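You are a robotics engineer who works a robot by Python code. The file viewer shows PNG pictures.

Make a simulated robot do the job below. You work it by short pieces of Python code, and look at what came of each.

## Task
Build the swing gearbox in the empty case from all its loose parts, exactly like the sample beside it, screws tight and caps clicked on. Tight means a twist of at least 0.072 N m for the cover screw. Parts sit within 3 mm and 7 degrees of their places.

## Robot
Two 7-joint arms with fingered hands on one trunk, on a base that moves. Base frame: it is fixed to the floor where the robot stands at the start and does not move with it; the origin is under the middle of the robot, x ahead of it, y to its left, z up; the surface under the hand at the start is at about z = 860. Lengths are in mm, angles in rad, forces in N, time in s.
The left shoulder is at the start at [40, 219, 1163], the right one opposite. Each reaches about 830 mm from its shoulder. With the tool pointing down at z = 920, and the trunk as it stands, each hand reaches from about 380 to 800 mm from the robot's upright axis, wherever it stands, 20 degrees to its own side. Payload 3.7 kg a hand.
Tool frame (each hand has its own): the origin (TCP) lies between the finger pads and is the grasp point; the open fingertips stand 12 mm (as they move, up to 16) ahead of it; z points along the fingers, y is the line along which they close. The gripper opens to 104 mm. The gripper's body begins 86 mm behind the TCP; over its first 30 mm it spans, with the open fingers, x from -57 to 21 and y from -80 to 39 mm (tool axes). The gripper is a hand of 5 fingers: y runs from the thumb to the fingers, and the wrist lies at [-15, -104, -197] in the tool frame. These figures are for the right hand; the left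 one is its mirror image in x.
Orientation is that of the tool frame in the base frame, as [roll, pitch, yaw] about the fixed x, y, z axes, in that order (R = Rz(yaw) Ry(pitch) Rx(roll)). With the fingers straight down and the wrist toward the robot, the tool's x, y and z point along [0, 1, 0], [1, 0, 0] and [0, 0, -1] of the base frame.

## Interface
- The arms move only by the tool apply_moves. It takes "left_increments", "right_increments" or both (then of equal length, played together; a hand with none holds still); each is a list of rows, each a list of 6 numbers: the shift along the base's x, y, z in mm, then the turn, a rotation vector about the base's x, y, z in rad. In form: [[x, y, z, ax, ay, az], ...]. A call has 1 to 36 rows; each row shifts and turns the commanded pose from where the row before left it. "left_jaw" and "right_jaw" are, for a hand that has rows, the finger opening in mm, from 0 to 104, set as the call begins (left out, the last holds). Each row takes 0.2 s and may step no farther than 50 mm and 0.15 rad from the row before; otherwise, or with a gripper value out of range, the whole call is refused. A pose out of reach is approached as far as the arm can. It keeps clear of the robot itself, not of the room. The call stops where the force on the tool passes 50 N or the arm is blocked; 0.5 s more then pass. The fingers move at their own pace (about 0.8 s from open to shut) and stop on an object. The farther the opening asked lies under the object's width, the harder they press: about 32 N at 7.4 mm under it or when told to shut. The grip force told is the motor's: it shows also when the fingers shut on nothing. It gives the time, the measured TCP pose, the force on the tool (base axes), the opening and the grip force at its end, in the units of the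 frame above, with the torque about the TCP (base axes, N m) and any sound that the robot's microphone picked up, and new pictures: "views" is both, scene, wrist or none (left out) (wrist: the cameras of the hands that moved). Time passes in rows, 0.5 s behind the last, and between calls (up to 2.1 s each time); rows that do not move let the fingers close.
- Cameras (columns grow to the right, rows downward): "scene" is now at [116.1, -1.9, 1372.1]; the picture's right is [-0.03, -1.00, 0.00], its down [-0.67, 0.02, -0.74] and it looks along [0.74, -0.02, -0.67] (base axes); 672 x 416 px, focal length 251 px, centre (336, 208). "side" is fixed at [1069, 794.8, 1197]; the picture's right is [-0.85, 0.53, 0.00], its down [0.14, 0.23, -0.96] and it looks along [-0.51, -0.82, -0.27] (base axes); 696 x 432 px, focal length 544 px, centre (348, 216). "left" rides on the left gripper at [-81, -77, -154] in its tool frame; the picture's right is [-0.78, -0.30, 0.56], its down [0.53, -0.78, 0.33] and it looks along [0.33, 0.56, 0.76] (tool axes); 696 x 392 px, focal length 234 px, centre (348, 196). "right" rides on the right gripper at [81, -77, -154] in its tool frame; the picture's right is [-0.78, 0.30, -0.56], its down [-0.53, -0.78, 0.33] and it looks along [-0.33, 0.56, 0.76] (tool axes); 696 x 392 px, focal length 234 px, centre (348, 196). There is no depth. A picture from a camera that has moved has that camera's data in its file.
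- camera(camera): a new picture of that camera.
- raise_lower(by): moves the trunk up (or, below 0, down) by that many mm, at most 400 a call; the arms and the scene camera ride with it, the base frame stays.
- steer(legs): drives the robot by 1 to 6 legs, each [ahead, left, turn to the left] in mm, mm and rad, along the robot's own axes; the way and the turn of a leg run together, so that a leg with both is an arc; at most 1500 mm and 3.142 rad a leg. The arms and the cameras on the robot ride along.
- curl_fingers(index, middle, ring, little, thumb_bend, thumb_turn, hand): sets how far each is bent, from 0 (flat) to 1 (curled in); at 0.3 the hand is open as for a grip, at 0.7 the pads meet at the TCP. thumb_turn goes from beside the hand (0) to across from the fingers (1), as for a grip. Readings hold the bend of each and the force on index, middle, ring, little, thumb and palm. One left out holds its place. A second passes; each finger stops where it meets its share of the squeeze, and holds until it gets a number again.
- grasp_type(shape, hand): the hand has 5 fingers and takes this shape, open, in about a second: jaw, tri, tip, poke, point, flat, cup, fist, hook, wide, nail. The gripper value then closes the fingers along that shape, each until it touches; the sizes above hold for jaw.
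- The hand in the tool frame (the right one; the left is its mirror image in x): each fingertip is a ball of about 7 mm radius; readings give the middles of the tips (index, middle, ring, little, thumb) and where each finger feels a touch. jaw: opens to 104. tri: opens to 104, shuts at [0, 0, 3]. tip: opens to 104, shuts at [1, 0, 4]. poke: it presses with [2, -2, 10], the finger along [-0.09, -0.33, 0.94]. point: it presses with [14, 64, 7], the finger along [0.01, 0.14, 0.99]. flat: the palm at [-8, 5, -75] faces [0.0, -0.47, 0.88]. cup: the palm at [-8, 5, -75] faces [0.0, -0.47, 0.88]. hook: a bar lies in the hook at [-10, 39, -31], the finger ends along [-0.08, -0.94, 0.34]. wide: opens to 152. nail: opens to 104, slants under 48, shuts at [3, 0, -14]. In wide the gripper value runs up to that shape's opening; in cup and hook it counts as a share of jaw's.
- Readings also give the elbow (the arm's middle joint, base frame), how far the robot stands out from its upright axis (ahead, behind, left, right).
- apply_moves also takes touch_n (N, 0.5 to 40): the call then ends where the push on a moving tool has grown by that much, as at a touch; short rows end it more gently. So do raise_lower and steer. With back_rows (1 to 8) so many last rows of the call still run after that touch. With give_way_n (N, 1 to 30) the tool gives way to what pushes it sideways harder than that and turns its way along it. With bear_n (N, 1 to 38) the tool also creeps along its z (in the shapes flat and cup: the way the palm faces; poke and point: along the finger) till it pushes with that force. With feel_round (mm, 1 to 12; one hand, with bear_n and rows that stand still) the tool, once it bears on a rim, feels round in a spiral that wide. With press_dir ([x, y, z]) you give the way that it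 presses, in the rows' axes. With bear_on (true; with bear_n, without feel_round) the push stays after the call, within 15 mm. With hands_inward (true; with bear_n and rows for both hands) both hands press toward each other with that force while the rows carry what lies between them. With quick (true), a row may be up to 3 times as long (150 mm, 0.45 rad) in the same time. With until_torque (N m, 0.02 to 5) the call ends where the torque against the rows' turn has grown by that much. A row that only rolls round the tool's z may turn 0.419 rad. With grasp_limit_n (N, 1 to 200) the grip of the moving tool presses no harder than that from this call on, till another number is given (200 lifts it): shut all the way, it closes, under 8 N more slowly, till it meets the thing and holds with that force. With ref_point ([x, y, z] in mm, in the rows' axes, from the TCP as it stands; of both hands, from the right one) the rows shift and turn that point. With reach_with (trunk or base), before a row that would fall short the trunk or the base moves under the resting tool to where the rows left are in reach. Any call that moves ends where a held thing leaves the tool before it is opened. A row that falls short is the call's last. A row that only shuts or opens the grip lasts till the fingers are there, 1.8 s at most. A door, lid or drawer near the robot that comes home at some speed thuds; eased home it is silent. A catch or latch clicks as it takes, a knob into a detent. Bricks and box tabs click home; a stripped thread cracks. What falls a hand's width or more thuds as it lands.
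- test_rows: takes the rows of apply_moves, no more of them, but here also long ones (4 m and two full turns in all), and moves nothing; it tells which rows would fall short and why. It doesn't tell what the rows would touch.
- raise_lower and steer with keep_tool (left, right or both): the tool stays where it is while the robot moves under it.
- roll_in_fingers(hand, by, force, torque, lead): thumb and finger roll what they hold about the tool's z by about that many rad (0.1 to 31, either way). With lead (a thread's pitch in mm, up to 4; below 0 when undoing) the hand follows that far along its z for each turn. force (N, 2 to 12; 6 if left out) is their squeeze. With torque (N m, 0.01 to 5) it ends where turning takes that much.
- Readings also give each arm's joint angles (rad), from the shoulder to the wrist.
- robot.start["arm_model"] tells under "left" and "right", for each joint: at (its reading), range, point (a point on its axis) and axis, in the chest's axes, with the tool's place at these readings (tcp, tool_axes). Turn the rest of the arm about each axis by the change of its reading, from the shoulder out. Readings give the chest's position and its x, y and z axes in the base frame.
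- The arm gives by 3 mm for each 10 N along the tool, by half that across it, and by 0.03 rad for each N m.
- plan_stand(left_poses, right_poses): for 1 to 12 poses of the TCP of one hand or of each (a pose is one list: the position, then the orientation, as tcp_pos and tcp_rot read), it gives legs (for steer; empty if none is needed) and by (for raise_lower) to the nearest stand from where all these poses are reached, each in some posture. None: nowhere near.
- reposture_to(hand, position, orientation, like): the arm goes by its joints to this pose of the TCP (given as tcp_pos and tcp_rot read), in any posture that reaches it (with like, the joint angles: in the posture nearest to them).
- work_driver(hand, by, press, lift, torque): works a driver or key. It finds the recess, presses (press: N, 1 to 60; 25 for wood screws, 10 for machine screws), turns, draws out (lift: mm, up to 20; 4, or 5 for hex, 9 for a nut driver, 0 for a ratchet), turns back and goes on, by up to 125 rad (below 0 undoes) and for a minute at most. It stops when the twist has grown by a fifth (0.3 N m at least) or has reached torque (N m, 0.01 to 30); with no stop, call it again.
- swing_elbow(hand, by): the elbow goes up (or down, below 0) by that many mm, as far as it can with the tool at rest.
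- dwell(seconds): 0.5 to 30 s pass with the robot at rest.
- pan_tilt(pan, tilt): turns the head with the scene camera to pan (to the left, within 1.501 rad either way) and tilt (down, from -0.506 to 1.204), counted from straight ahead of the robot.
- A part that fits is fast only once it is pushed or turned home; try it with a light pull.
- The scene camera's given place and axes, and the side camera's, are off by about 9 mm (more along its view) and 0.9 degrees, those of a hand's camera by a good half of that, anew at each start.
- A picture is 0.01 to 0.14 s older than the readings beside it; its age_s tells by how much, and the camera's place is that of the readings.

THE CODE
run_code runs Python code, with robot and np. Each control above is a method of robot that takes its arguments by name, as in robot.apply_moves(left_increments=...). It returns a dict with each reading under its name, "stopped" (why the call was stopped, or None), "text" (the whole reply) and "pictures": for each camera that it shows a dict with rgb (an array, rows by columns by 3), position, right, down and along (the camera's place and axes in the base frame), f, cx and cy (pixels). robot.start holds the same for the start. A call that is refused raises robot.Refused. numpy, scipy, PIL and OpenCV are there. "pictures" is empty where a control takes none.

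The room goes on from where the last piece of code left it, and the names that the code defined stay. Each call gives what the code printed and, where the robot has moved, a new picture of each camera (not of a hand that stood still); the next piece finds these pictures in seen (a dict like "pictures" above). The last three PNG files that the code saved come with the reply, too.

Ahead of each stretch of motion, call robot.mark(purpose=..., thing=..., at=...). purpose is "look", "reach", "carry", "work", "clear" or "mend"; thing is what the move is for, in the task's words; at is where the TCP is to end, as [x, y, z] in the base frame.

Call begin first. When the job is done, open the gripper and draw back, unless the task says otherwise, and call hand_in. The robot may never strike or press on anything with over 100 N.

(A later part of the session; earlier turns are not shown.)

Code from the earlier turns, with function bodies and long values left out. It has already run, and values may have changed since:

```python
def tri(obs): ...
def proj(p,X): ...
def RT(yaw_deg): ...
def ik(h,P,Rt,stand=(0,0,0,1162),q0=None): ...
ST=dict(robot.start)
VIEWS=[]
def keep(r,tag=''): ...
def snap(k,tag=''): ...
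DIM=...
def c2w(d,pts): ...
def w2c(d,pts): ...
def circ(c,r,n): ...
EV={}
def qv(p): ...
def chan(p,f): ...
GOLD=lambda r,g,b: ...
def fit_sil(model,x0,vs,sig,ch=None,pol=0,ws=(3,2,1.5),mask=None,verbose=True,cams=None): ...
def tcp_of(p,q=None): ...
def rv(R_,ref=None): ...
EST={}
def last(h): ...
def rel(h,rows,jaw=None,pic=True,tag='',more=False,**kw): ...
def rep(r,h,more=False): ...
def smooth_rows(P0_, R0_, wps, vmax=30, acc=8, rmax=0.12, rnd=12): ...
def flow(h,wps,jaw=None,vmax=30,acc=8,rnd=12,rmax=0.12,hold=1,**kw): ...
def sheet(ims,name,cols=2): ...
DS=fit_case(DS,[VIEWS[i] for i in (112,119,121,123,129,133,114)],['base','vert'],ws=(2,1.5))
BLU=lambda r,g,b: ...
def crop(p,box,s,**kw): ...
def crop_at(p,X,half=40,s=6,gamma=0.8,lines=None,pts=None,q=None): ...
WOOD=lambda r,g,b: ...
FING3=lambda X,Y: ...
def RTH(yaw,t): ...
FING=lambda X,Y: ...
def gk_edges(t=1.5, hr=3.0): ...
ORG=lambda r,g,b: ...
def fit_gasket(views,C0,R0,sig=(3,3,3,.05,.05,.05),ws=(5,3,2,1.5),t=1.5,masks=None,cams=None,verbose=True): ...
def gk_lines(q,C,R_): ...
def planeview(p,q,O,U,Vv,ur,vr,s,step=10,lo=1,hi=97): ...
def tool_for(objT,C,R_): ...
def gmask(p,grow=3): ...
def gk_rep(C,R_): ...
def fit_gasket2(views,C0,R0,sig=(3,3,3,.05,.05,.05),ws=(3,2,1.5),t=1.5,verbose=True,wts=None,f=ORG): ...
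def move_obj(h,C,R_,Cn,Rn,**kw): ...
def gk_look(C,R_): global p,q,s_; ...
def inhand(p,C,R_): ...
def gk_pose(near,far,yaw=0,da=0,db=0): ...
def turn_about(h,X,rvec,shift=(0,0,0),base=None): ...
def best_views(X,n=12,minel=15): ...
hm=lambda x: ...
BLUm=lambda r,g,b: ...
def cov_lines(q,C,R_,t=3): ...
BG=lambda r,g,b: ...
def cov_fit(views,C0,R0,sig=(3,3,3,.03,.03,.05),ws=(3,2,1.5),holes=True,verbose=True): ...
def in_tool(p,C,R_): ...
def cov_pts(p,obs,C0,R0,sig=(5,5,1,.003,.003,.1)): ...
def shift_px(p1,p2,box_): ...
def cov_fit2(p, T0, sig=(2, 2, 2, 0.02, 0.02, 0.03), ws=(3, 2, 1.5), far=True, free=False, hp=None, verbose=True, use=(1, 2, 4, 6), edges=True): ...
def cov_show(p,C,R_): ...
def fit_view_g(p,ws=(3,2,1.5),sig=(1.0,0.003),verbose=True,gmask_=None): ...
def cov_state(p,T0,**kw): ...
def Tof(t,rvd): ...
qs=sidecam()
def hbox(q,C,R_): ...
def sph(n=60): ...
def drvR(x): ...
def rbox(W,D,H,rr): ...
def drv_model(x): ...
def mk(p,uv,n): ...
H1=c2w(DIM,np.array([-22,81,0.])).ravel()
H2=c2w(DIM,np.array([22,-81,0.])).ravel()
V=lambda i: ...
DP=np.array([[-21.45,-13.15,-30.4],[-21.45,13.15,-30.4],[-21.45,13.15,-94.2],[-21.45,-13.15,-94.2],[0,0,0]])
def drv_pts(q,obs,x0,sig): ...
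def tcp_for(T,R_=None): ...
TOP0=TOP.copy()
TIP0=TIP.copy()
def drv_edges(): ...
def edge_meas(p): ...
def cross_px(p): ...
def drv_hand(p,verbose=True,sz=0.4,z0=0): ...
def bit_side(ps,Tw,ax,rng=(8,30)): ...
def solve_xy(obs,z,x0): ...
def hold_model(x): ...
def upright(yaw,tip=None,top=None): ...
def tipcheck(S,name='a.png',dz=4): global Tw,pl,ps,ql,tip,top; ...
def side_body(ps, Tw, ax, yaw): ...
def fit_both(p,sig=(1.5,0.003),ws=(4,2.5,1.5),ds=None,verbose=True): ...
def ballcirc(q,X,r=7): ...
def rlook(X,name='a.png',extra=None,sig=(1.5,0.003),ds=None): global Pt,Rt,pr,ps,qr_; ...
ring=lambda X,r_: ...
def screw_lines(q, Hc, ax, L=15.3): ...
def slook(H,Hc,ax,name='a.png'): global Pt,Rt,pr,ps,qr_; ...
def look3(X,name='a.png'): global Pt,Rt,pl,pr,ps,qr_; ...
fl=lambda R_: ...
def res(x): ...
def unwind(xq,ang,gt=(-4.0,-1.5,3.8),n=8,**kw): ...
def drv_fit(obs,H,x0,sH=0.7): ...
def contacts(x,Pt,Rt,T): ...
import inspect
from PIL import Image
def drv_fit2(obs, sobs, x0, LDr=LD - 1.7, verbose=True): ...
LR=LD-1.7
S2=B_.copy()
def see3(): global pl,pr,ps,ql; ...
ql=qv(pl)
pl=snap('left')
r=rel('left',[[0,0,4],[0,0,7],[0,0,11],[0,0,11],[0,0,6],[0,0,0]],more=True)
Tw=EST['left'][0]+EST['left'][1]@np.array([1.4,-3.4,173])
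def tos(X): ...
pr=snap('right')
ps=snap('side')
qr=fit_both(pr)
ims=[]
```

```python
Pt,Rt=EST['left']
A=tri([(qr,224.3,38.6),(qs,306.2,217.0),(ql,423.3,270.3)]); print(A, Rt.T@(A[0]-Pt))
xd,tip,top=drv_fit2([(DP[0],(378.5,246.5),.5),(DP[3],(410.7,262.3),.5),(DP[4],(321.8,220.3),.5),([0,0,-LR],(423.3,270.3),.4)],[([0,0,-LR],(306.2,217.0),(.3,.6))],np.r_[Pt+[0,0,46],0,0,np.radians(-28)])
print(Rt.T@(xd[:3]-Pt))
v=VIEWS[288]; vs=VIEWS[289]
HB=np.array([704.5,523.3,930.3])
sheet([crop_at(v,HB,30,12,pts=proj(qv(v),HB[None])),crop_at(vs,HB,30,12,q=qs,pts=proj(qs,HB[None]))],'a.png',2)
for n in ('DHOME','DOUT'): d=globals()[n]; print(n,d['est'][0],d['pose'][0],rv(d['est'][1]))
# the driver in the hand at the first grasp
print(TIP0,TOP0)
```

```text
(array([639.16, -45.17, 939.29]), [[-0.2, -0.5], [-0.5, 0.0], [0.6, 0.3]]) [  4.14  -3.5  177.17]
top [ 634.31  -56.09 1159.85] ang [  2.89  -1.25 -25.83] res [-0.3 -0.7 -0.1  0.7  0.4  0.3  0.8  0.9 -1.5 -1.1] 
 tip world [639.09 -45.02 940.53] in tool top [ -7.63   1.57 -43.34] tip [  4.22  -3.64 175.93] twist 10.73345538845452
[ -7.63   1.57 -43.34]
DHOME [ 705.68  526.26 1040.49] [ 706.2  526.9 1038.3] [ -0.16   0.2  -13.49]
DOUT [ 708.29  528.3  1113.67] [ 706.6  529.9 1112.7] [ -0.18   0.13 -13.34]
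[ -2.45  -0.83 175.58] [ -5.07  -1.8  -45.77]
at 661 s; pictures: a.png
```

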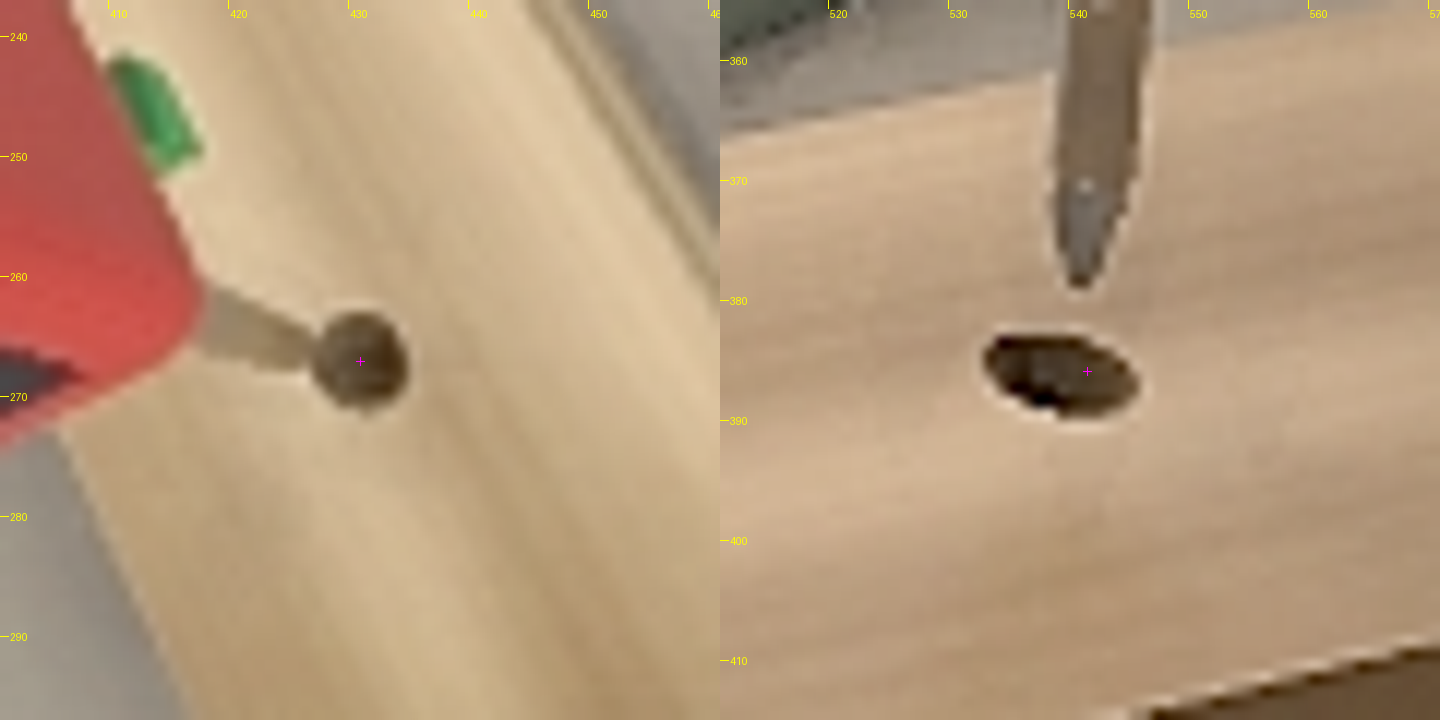

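```python
TIP=np.array([4.2,-3.6,175.3]); TOP=np.array([-7.6,1.6,-44.])
RS=upright(-21.5,TIP,TOP); Pg=tcp_for(HB+[0,0,13],RS); print(rv(RS),Pg)
P0,R0=EST['left']
wps=[(P0+[4,30,14],None),(np.r_[Pg[0],Pg[1]-50,Pg[2]+14],RS),(Pg,RS)]
rows=smooth_rows(P0,R0,wps,34,7,0.1,25)
t=robot.test_rows(left_increments=rows); print(len(rows),t['text'][:200])
if 'every row is in reach' in t['text']:
    robot.mark(purpose='carry',thing='driver',at=[float(v) for v in Pg])
    r=flow('left',wps,vmax=34,acc=7,rnd=25,rmax=0.1,more=True)
    pl=last('left'); ps=snap('side'); ql=qv(pl); Pt,Rt=tcp_of(pl); Tw=Pt+Rt@TIP; print(Pt,Tw-HB)
    sheet([crop_at(pl,HB,30,12,pts=proj(ql,np.array([HB,Tw]))),crop_at(ps,HB+[0,0,8],30,12,q=qs,pts=proj(qs,np.array([HB,Tw])))],'a.png',2)
```

```text
[ -3.3   -0.76 -21.49] [ 705.9   528.36 1118.61]
22 left hand would fall short: row 21, 22 (row 21: the arm is stretched; short by 4.0 mm and 0.0 rad; no clear posture reaches the last pose from here; it does with the base 100.0 mm ahead and 0.0 to the
at 661 s; pictures: scene, side
```

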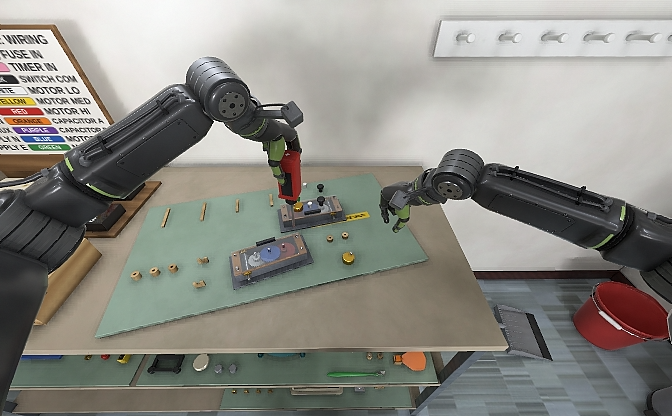

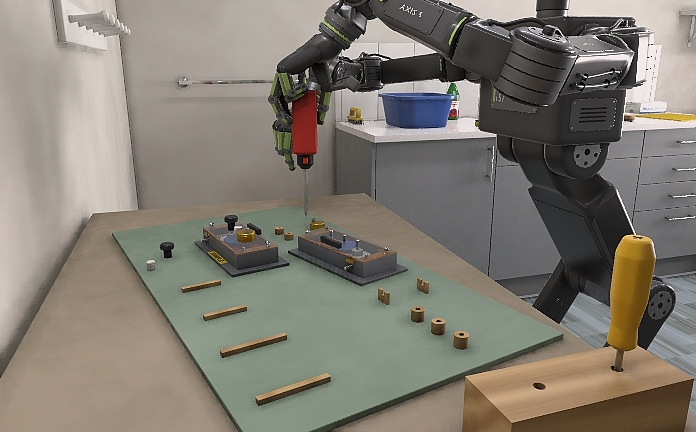

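```python
CR=np.array([548,-178,878.]); WC=np.array([899,-119,877.]); KN=np.array([858,-168,882.])
for nm,X in (('crank',CR),('white',WC),('knob',KN),('s_crank',tos([606,-12,918.])),('s_white',tos([601,25,918.])),('s_knob',tos([596,60,922.]))):
    L=[]
    for v in VIEWS:
        if v['cam'] not in('left','right'): continue
        d=X-v['position']; z=d@v['along']
        if z<30: continue
        u,w=proj(v,X)[0]
        if 15<u<680 and 15<w<377: L.append((round(z),v['id'],v['cam'][0],int(u),int(w),round(np.degrees(np.arctan2(-d[2],np.hypot(*d[:2]))))))
    L.sort(); print(nm,X.round(1),L[:14])
```

```text
crank [ 548. -178.  878.] [(123, 86, 'l', 671, 203, 65), (123, 119, 'l', 673, 203, 65), (127, 123, 'l', 671, 203, 65), (130, 90, 'l', 665, 205, 65), (145, 321, 'r', 265, 331, 72), (146, 319, 'r', 265, 330, 72), (146, 323, 'r', 265, 332, 72), (151, 324, 'r', 258, 328, 74), (151, 326, 'r', 258, 328, 74), (154, 354, 'r', 317, 370, 60), (161, 356, 'r', 311, 367, 61), (162, 317, 'r', 250, 324, 75), (162, 351, 'r', 306, 370, 62), (189, 44, 'l', 590, 24, 43)]
white [ 899. -119.  877.] [(137, 145, 'r', 75, 29, 44), (138, 143, 'r', 72, 31, 44), (151, 146, 'r', 85, 55, 47), (159, 141, 'r', 87, 66, 49), (236, 159, 'l', 369, 43, 30), (237, 158, 'l', 369, 43, 30), (244, 160, 'l', 375, 52, 32), (252, 157, 'l', 382, 59, 34), (304, 112, 'l', 434, 16, 31), (327, 88, 'l', 357, 21, 25), (336, 150, 'r', 526, 328, 23), (337, 275, 'l', 430, 22, 34), (338, 86, 'l', 362, 31, 27), (340, 98, 'l', 386, 20, 28)]
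knob [ 858. -168.  882.] [(133, 143, 'r', 123, 119, 56), (133, 145, 'r', 127, 118, 56), (147, 146, 'r', 132, 136, 59), (154, 141, 'r', 131, 144, 61), (303, 90, 'l', 406, 16, 30), (312, 119, 'l', 410, 26, 28), (316, 123, 'l', 411, 29, 29), (326, 148, 'r', 499, 371, 28), (334, 319, 'r', 413, 115, 27), (334, 321, 'r', 413, 115, 27), (334, 323, 'r', 413, 116, 27), (339, 324, 'r', 408, 117, 28), (339, 326, 'r', 408, 117, 28), (342, 354, 'r', 433, 138, 26)]
s_crank [744.1 -70.3 918. ] [(116, 157, 'l', 577, 23, 42), (172, 183, 'l', 501, 15, 42), (186, 185, 'l', 496, 32, 45), (200, 112, 'l', 458, 75, 43), (207, 104, 'l', 401, 20, 30), (207, 131, 'l', 420, 25, 32), (211, 266, 'l', 406, 53, 36), (211, 268, 'l', 407, 53, 36), (211, 270, 'l', 407, 53, 36), (211, 273, 'l', 404, 51, 35), (216, 102, 'l', 412, 30, 33), (218, 265, 'l', 412, 61, 38), (218, 319, 'r', 340, 59, 30), (218, 321, 'r', 340, 60, 30)]
s_white [ 744.1 -107.7  918. ] [(188, 112, 'l', 502, 43, 41), (194, 266, 'l', 447, 23, 36), (194, 268, 'l', 448, 23, 35), (194, 270, 'l', 448, 23, 35), (194, 273, 'l', 444, 20, 35), (201, 265, 'l', 452, 33, 37), (207, 96, 'l', 411, 23, 31), (209, 263, 'l', 450, 39, 38), (214, 88, 'l', 377, 52, 32), (216, 94, 'l', 414, 34, 33), (219, 150, 'r', 508, 368, 27), (222, 121, 'l', 382, 59, 30), (224, 321, 'r', 367, 92, 31), (225, 86, 'l', 384, 66, 35)]
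s_knob [ 744.3 -143.   922. ] [(199, 88, 'l', 409, 17, 31), (207, 121, 'l', 412, 25, 28), (210, 86, 'l', 414, 34, 34), (216, 275, 'l', 497, 42, 42), (218, 90, 'l', 420, 42, 35), (223, 119, 'l', 419, 47, 33), (227, 123, 'l', 422, 51, 33), (228, 321, 'r', 393, 118, 30), (228, 323, 'r', 393, 118, 30), (229, 319, 'r', 393, 117, 30), (233, 324, 'r', 386, 120, 32), (233, 326, 'r', 386, 120, 32), (236, 354, 'r', 423, 150, 29), (243, 356, 'r', 415, 155, 31)]
at 661 s; pictures: none, as the robot has not moved
```

```python
V=VIEWS; ps=snap('side')
def cr(p,X,r,s=420): 
    q=qs if p['cam']=='side' else qv(p); d=np.linalg.norm(X-q['position']); h=max(8,int(r*p['f']/d*1.25)); return crop_at(p,X,h,max(2,s//(2*h)),q=q)
sheet([cr(V[i],CR,26) for i in (321,354,356,418)]+[cr(ps,CR,26)]+[cr(V[i],WC,16) for i in (146,141,159,157)]+[cr(ps,WC,16)]+[cr(V[i],KN,22) for i in (143,141,148,321)]+[cr(ps,KN,22)],'a.png',5)
X1,X2,X3=tos([606,-12,918.]),tos([601,25,918.]),tos([596,60,922.])
sheet([cr(V[i],X1,26) for i in (112,266,321,185)]+[cr(ps,X1,26)]+[cr(V[i],X2,20) for i in (112,265,321,354)]+[cr(ps,X2,20)]+[cr(V[i],X3,24) for i in (275,119,321,354)]+[cr(ps,X3,24)],'b.png',5)
```

```text
at 661 s; pictures: none, as the robot has not moved
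```

```python
import os
print(os.getcwd(),[ (f,Image.open(f).size) for f in ('a.png','b.png')])
for f in ('a.png','b.png'):
    im=Image.open(f); im.resize((int(im.width*0.9),int(im.height*0.9)),Image.LANCZOS).save(f)
```

```text
/workdir/runs/start0 [('a.png', (2100, 1260)), ('b.png', (2100, 1260))]
at 661 s; pictures: a.png, b.png
```

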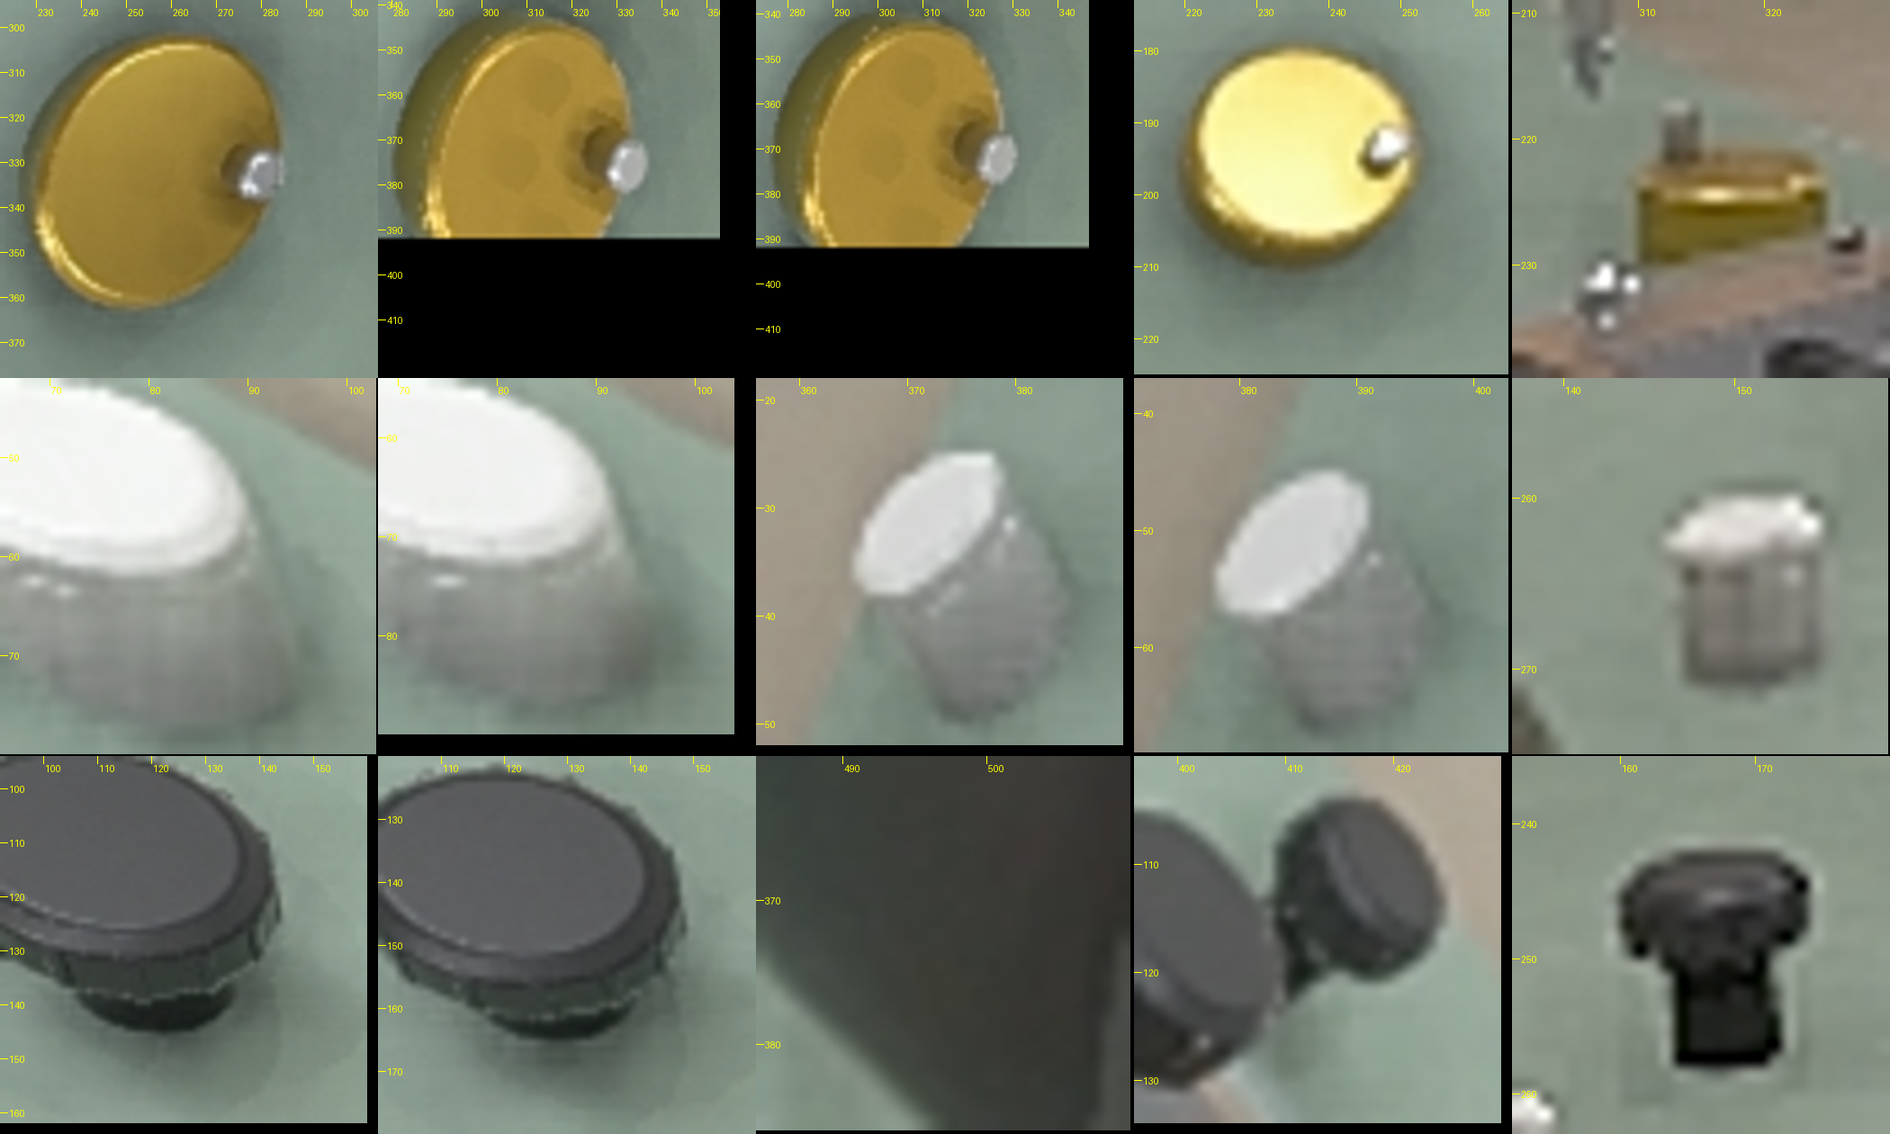

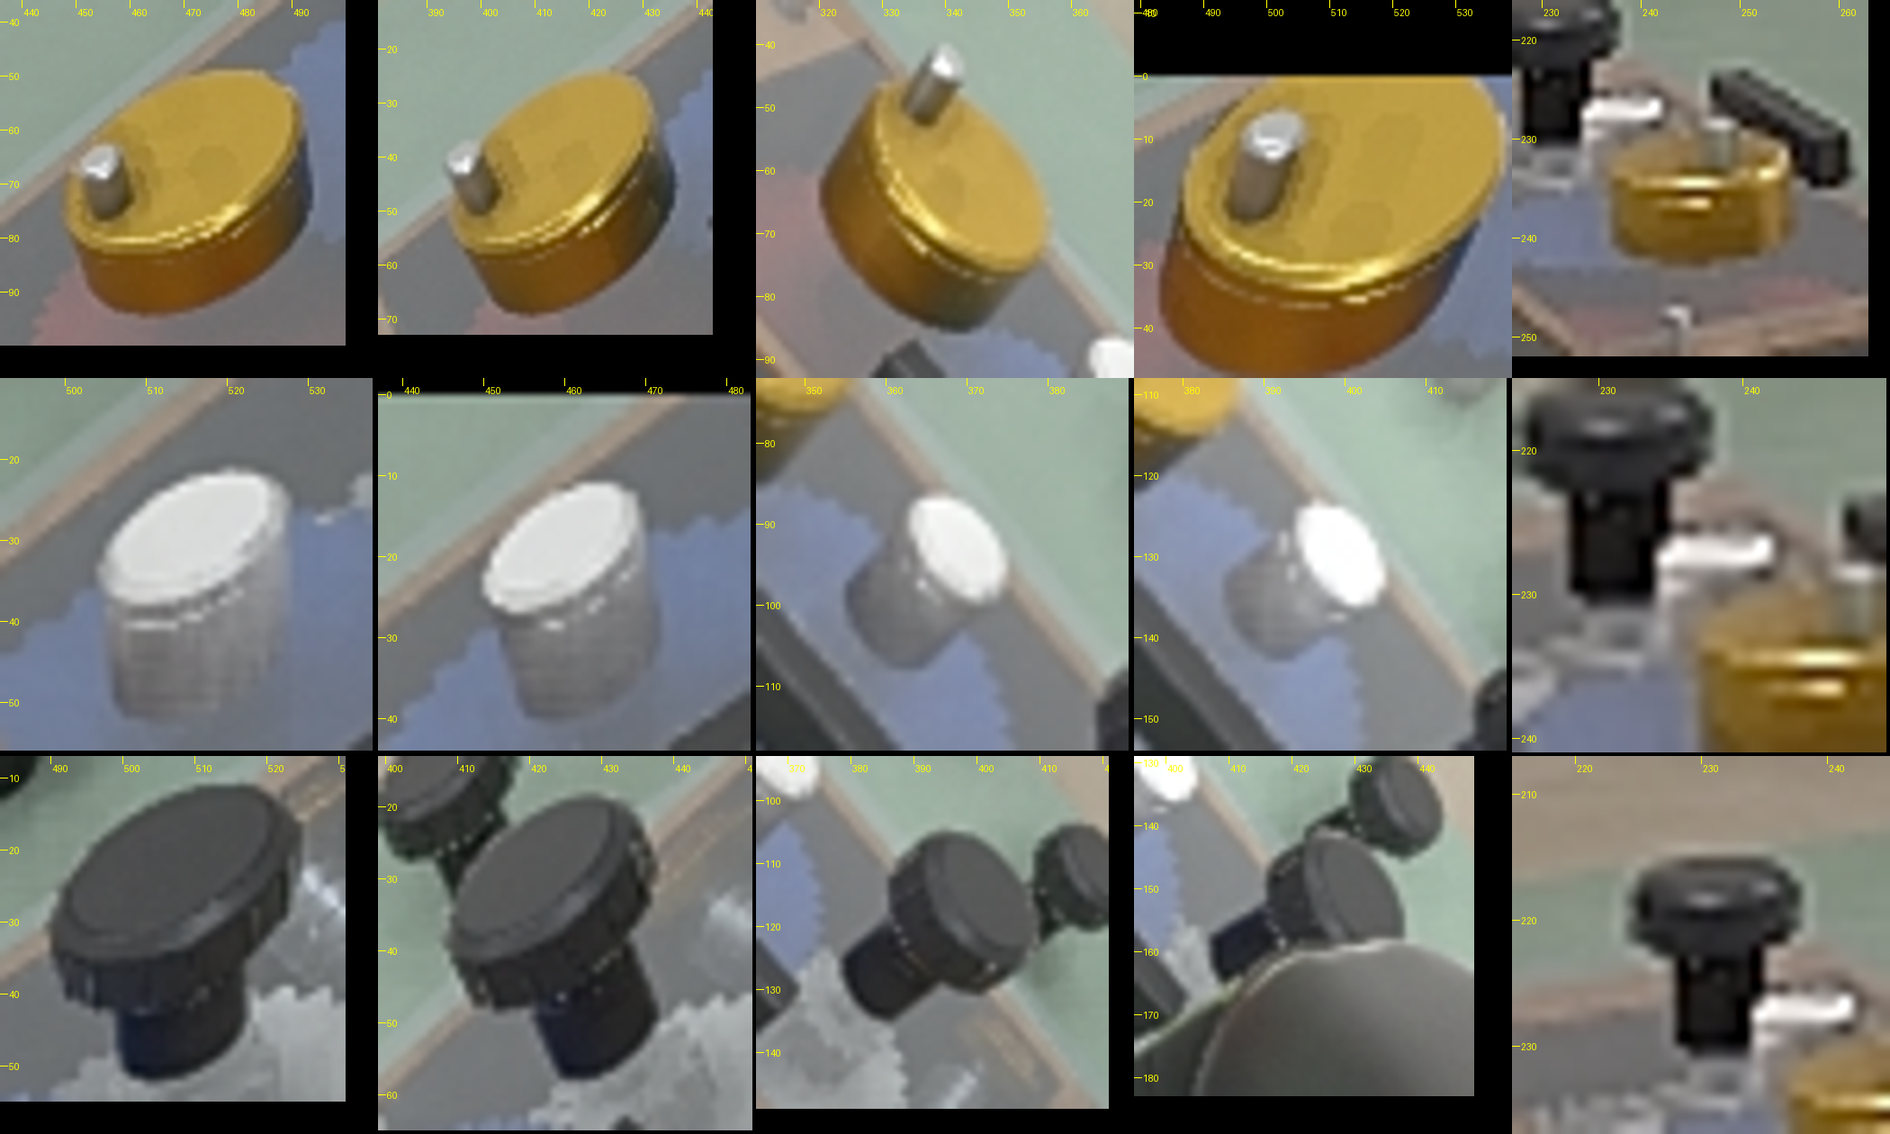

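```python
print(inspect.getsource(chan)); print(GOLD, WOOD, BLU)
for i in (317,319,321,324,354,356,351,112,266,265,275,119,123,263,185,141,146,157,159): print(i,V[i]['cam'],i in EV, EV.get(i,np.zeros(6)).round(3)[:3],end=' | ')
def cham(x,y,z0,z1,r,c=1.0): return np.vstack([circ([x,y,z0],r,72)[0],circ([x,y,z1-c],r,72)[0],circ([x,y,z1],r-c,72)[0]])
for i in (321,356,112,266,275,119,265): 
    fit_both(V[i])
```

```text
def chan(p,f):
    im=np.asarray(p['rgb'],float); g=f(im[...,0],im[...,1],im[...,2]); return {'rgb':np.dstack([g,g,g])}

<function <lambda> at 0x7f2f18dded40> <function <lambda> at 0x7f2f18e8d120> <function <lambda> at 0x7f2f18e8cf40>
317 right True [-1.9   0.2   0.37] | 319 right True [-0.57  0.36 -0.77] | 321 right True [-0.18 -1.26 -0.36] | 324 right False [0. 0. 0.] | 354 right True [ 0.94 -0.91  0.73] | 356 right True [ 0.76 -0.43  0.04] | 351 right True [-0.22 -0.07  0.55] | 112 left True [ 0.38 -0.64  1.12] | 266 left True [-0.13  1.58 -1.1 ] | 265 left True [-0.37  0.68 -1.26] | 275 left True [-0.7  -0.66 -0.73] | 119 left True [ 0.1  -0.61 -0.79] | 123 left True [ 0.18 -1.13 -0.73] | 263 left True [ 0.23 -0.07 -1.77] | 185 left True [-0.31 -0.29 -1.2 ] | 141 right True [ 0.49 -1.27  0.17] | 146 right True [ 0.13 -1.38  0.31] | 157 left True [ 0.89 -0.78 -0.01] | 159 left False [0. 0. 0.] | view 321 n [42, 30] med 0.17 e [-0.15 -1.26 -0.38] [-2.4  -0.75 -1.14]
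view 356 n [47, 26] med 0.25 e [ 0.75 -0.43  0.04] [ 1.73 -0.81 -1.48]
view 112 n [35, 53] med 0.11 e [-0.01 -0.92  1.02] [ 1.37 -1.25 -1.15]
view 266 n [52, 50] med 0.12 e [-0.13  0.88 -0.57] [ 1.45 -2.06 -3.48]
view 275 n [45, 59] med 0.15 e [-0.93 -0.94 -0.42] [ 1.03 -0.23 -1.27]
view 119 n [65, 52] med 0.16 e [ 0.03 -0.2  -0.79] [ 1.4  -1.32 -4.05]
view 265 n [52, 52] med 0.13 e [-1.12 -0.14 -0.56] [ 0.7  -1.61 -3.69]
at 661 s; pictures: none, as the robot has not moved
```

```python
YEL=lambda R_,G_,B_: (R_-B_)*1.5
DARK=lambda R_,G_,B_: 255-(R_+G_+B_)/3
GRN=lambda R_,G_,B_: -(G_-(R_+B_)/2)*6
mc=lambda x: cham(x[0],x[1],x[2],x[3],x[4])
vs=[V[i] for i in (321,356,351,418)]+[ps]; cams=[qv(p) for p in vs[:-1]]+[qs]
xcr=fit_sil(mc,[548,-178,870.4,884,16],vs,[5,5,.3,3,2],ch=YEL,pol=-1,cams=cams,ws=(4,2,1.5))
vs2=[V[i] for i in (112,266,321,356,265)]+[ps]; cams2=[qv(p) for p in vs2[:-1]]+[qs]
xscr=fit_sil(mc,[744,-70.5,909,923,16],vs2,[3,3,3,3,2],ch=YEL,pol=-1,cams=cams2,ws=(4,2,1.5))
vs3=[V[i] for i in (146,141,157,112,418,275)]+[ps]; cams3=[qv(p) for p in vs3[:-1]]+[qs]
xwc=fit_sil(mc,[901,-116,870.4,885,7],vs3,[6,6,.3,3,2],ch=GRN,pol=-1,cams=cams3,ws=(5,3,2,1.5))
mk=lambda x: np.vstack([cham(x[0],x[1],x[2],x[3],x[4],2.)])
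vs4=[V[i] for i in (146,141,418,412,398)]+[ps]; cams4=[qv(p) for p in vs4[:-1]]+[qs]
xkn=fit_sil(lambda x: np.vstack([mk(x),circ([x[0],x[1],870.4],x[5],72)[0]]),[858,-168,886,895,12,6.5],vs4,[6,6,3,3,2,1],ch=DARK,pol=-1,cams=cams4,ws=(5,3,2,1.5))
def show(p,q,x,extra=None,r=24):
    X=np.r_[x[:2],(x[2]+x[3])/2]; d=np.linalg.norm(X-q['position']); h=max(8,int(r*p['f']/d*1.25))
    pts=np.vstack([circ([x[0],x[1],x[2]],x[4],24)[0],circ([x[0],x[1],x[3]],x[4]-1,24)[0]]+([extra] if extra is not None else []))
    return crop_at(p,X,h,max(2,380//(2*h)),q=q,pts=proj(q,pts))
sheet([show(p,q,xcr) for p,q in zip(vs,cams)]+[show(p,q,xscr) for p,q in list(zip(vs2,cams2))[1:]]+[show(p,q,xwc,r=14) for p,q in [list(zip(vs3,cams3))[k] for k in (0,1,2,4,6)]]+[show(p,q,xkn,circ([xkn[0],xkn[1],870.4],xkn[5],24)[0]) for p,q in list(zip(vs4,cams4))[1:]],'a.png',5)
```

```text
[ 548.77 -177.28  871.22  877.07   16.88] n 163 med px 0.38
[743.21 -70.52 908.12 922.87  15.36] n 445 med px 0.19
[ 897.72 -115.56  869.3   884.14    6.94] n 300 med px 0.4
[ 857.99 -164.72  887.78  894.4    12.14    6.93] n 326 med px 0.39
at 661 s; pictures: a.png
```

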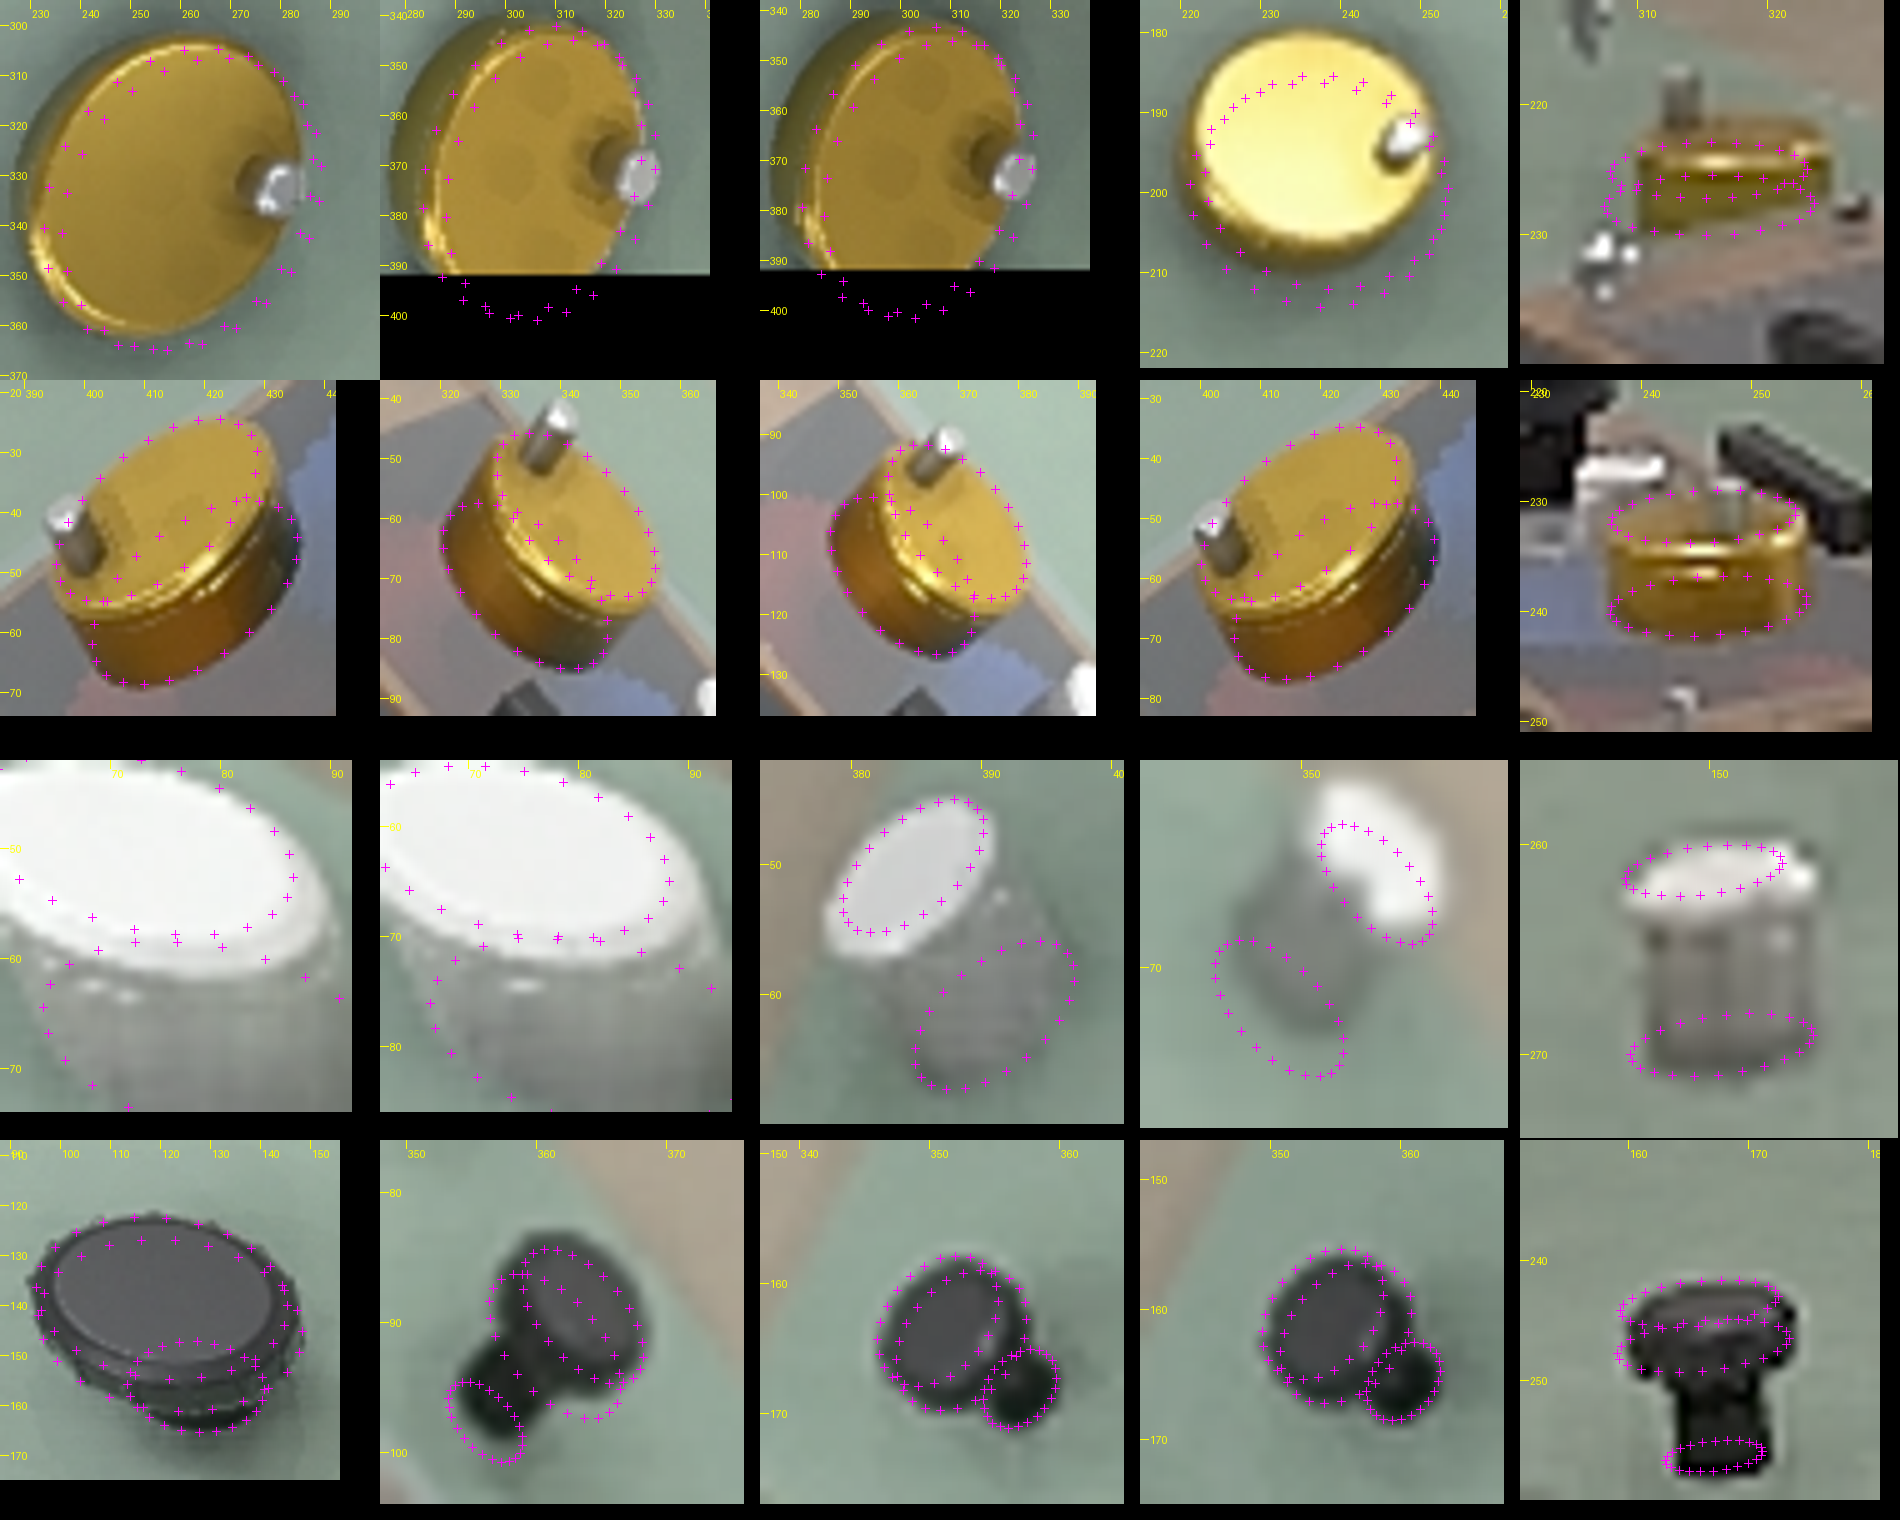

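```python
qL=ST['left_joint angles']; qR=ST['right_joint angles']
def chk(h,hd,cz,items):
    out=[]
    for nm,P,yaws in items:
        best=[]
        for y in yaws:
            e,q=ik(h,P,RT(y) if h=='left' else RT(y),stand=(50.6,-0.7,hd,cz),q0=qL if h=='left' else qR); best.append((y,round(e,1),round(q[3],2)))
        out.append((nm,best))
    print(h,hd,cz)
    for o in out: print('   ',o)
for hd,cz in ((-40,1210),(-40,1120),(-48,1210),(-48,1120),(-55,1150)):
    chk('left',hd,cz,[('block',[706,528,1118],(-21,)),('white',[898,-116,880],(-40,-20,0)),('knob',[858,-165,890],(-40,-20)),('ring2',[601,25,920],(-50,-30,0)),('crank',[546,-176,880],(-60,-30))])
for hd,cz in ((22,1120),(28,1210),(28,1120),(35,1150)):
    chk('right',hd,cz,[('white',[898,-116,880],(-10,5,25)),('knob',[858,-165,890],(0,20)),('ring2',[601,25,920],(0,20,45)),('crank',[546,-176,880],(-30,0,30))])
```

```text
left -40 1210
    ('block', [(-21, np.float64(0.0), np.float64(0.55))])
    ('white', [(-40, np.float64(31.9), np.float64(0.2)), (-20, np.float64(21.6), np.float64(0.2)), (0, np.float64(23.2), np.float64(0.2))])
    ('knob', [(-40, np.float64(11.9), np.float64(0.2)), (-20, np.float64(4.1), np.float64(0.2))])
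    ('ring2', [(-50, np.float64(0.0), np.float64(2.1)), (-30, np.float64(0.0), np.float64(2.18)), (0, np.float64(0.0), np.float64(2.21))])
    ('crank', [(-60, np.float64(0.0), np.float64(1.91)), (-30, np.float64(0.0), np.float64(1.95))])
left -40 1120
    ('block', [(-21, np.float64(7.2), np.float64(0.2))])
    ('white', [(-40, np.float64(20.6), np.float64(0.2)), (-20, np.float64(10.2), np.float64(0.2)), (0, np.float64(11.8), np.float64(0.2))])
    ('knob', [(-40, np.float64(2.0), np.float64(0.2)), (-20, np.float64(0.0), np.float64(0.44))])
    ('ring2', [(-50, np.float64(0.0), np.float64(2.15)), (-30, np.float64(0.0), np.float64(2.24)), (0, np.float64(0.0), np.float64(2.27))])
    ('crank', [(-60, np.float64(0.0), np.float64(2.0)), (-30, np.float64(0.0), np.float64(2.04))])
left -48 1210
    ('block', [(-21, np.float64(0.0), np.float64(0.43))])
    ('white', [(-40, np.float64(11.4), np.float64(0.2)), (-20, np.float64(0.0), np.float64(0.2)), (0, np.float64(0.8), np.float64(0.2))])
    ('knob', [(-40, np.float64(0.0), np.float64(0.53)), (-20, np.float64(0.0), np.float64(0.67))])
    ('ring2', [(-50, np.float64(0.0), np.float64(2.17)), (-30, np.float64(0.0), np.float64(2.26)), (0, np.float64(0.0), np.float64(2.3))])
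    ('crank', [(-60, np.float64(0.0), np.float64(2.02)), (-30, np.float64(0.0), np.float64(2.07))])
left -48 1120
    ('block', [(-21, np.float64(12.6), np.float64(0.2))])
    ('white', [(-40, np.float64(0.4), np.float64(0.2)), (-20, np.float64(0.0), np.float64(0.55)), (0, np.float64(0.0), np.float64(0.54))])
    ('knob', [(-40, np.float64(0.0), np.float64(0.69)), (-20, np.float64(0.0), np.float64(0.8))])
    ('ring2', [(-50, np.float64(0.0), np.float64(2.22)), (-30, np.float64(0.0), np.float64(2.32)), (0, np.float64(0.0), np.float64(2.36))])
    ('crank', [(-60, np.float64(0.0), np.float64(2.11)), (-30, np.float64(0.0), np.float64(2.16))])
left -55 1150
    ('block', [(-21, np.float64(13.9), np.float64(0.2))])
    ('white', [(-40, np.float64(0.0), np.float64(0.58)), (-20, np.float64(0.0), np.float64(0.76)), (0, np.float64(0.0), np.float64(0.76))])
    ('knob', [(-40, np.float64(0.0), np.float64(0.87)), (-20, np.float64(0.0), np.float64(0.97))])
    ('ring2', [(-50, np.float64(0.0), np.float64(2.26)), (-30, np.float64(0.0), np.float64(2.36)), (0, np.float64(0.0), np.float64(2.42))])
    ('crank', [(-60, np.float64(0.0), np.float64(2.19)), (-30, np.float64(0.0), np.float64(2.24))])
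right 22 1120
    ('white', [(-10, np.float64(17.2), np.float64(0.2)), (5, np.float64(17.1), np.float64(0.2)), (25, np.float64(27.4), np.float64(0.2))])
    ('knob', [(0, np.float64(0.0), np.float64(0.7)), (20, np.float64(0.0), np.float64(0.54))])
    ('ring2', [(0, np.float64(0.0), np.float64(1.91)), (20, np.float64(0.0), np.float64(1.94)), (45, np.float64(0.0), np.float64(1.88))])
    ('crank', [(-30, np.float64(0.0), np.float64(2.29)), (0, np.float64(0.0), np.float64(2.33)), (30, np.float64(0.0), np.float64(2.24))])
right 28 1210
    ('white', [(-10, np.float64(10.9), np.float64(0.2)), (5, np.float64(11.3), np.float64(0.2)), (25, np.float64(22.3), np.float64(0.2))])
    ('knob', [(0, np.float64(0.0), np.float64(0.78)), (20, np.float64(0.0), np.float64(0.63))])
    ('ring2', [(0, np.float64(0.0), np.float64(1.96)), (20, np.float64(0.0), np.float64(1.98)), (45, np.float64(0.0), np.float64(1.93))])
    ('crank', [(-30, np.float64(0.0), np.float64(2.26)), (0, np.float64(0.0), np.float64(2.3)), (30, np.float64(0.0), np.float64(2.2))])
right 28 1120
    ('white', [(-10, np.float64(0.0), np.float64(0.23)), (5, np.float64(0.1), np.float64(0.2)), (25, np.float64(11.2), np.float64(0.2))])
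    ('knob', [(0, np.float64(0.0), np.float64(0.89)), (20, np.float64(0.0), np.float64(0.77))])
    ('ring2', [(0, np.float64(0.0), np.float64(2.01)), (20, np.float64(0.0), np.float64(2.03)), (45, np.float64(0.0), np.float64(1.97))])
    ('crank', [(-30, np.float64(0.0), np.float64(2.37)), (0, np.float64(0.0), np.float64(2.4)), (30, np.float64(0.0), np.float64(2.3))])
right 35 1150
    ('white', [(-10, np.float64(0.0), np.float64(0.64)), (5, np.float64(0.0), np.float64(0.63)), (25, np.float64(0.0), np.float64(0.37))])
    ('knob', [(0, np.float64(0.0), np.float64(1.03)), (20, np.float64(0.0), np.float64(0.92))])
    ('ring2', [(0, np.float64(0.0), np.float64(2.11)), (20, np.float64(0.0), np.float64(2.13)), (45, np.float64(0.0), np.float64(2.07))])
    ('crank', [(-30, np.float64(0.0), np.float64(2.42)), (0, np.float64(0.0), np.float64(2.44)), (30, np.float64(0.0), np.float64(2.33))])
at 661 s; pictures: none, as the robot has not moved
```

```python
RS=upright(-9,TIP,TOP); Pg=tcp_for(HB+[0,0,11],RS); print(rv(RS),Pg)
P0,R0=EST['left']
wps=[(P0+[4,30,12],None),(np.r_[Pg[0]-4,Pg[1]-50,Pg[2]+12],RS),(Pg,RS)]
rows=smooth_rows(P0,R0,wps,34,7,0.1,25)
t=robot.test_rows(left_increments=rows+[[2,2,0,0,0,0]]); print(len(rows),t['text'][:200])
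if 'every row is in reach' in t['text']:
    robot.mark(purpose='carry',thing='driver',at=[float(v) for v in Pg])
    r=flow('left',wps,vmax=34,acc=7,rnd=25,rmax=0.1,more=True)
    pl=last('left'); ps=snap('side'); ql=qv(pl); Pt,Rt=tcp_of(pl); Tw=Pt+Rt@TIP; print(Pt,Tw-HB)
    sheet([crop_at(pl,HB,30,12,pts=proj(ql,np.array([HB,Tw]))),crop_at(ps,HB+[0,0,8],30,12,q=qs,pts=proj(qs,np.array([HB,Tw])))],'a.png',2)
```

```text
[-3.18 -1.11 -9.  ] [ 704.77  528.54 1116.61]
22 every row is in reach
left fingertips at the last pose, as now bent (base frame): [[728.0, 522.0, 1110.0], [727.0, 538.0, 1110.0], [704.0, 561.0, 1177.0], [705.0, 572.0, 1181.0], [676.0, 530.0, 1110.0
rows 23
left t 666.1 stop None tcp [ 704.   530.5 1114. ] rot [-3.05 -0.71 -9.13] F [-0.4, -0.1, -2.8] M [0.01, -0.02, -0.02] gap 29.6 grip 32.5 ff [17.1, 13.4, 0.0, 0.0, 30.8, 0.0] tips [-9.8, 23.4, 3.7] [-3.8, -28.1, 3.6]
  tips [[-9.8, 23.4, 3.7], [8.0, 22.3, 2.8], [24.8, -4.4, -65.9], [36.4, -5.1, -70.5], [-3.8, -28.1, 3.6]] q [1.536, 1.145, -0.862, 0.625, 1.367, -1.379, -0.513]
  extra {'left_touch': [[-9.9, 18.5, 3.7], [7.5, 18.6, 2.9], None, None, [-4.0, -23.0, 2.6]]}
   est [ 704.28  529.25 1115.17] [-3.12 -0.9  -9.08] cmd [ 704.77  528.54 1116.61]
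[ 703.9   528.96 1114.43] [-1.82  0.65  8.82]
at 666 s; pictures: scene, left, side, a.png
```

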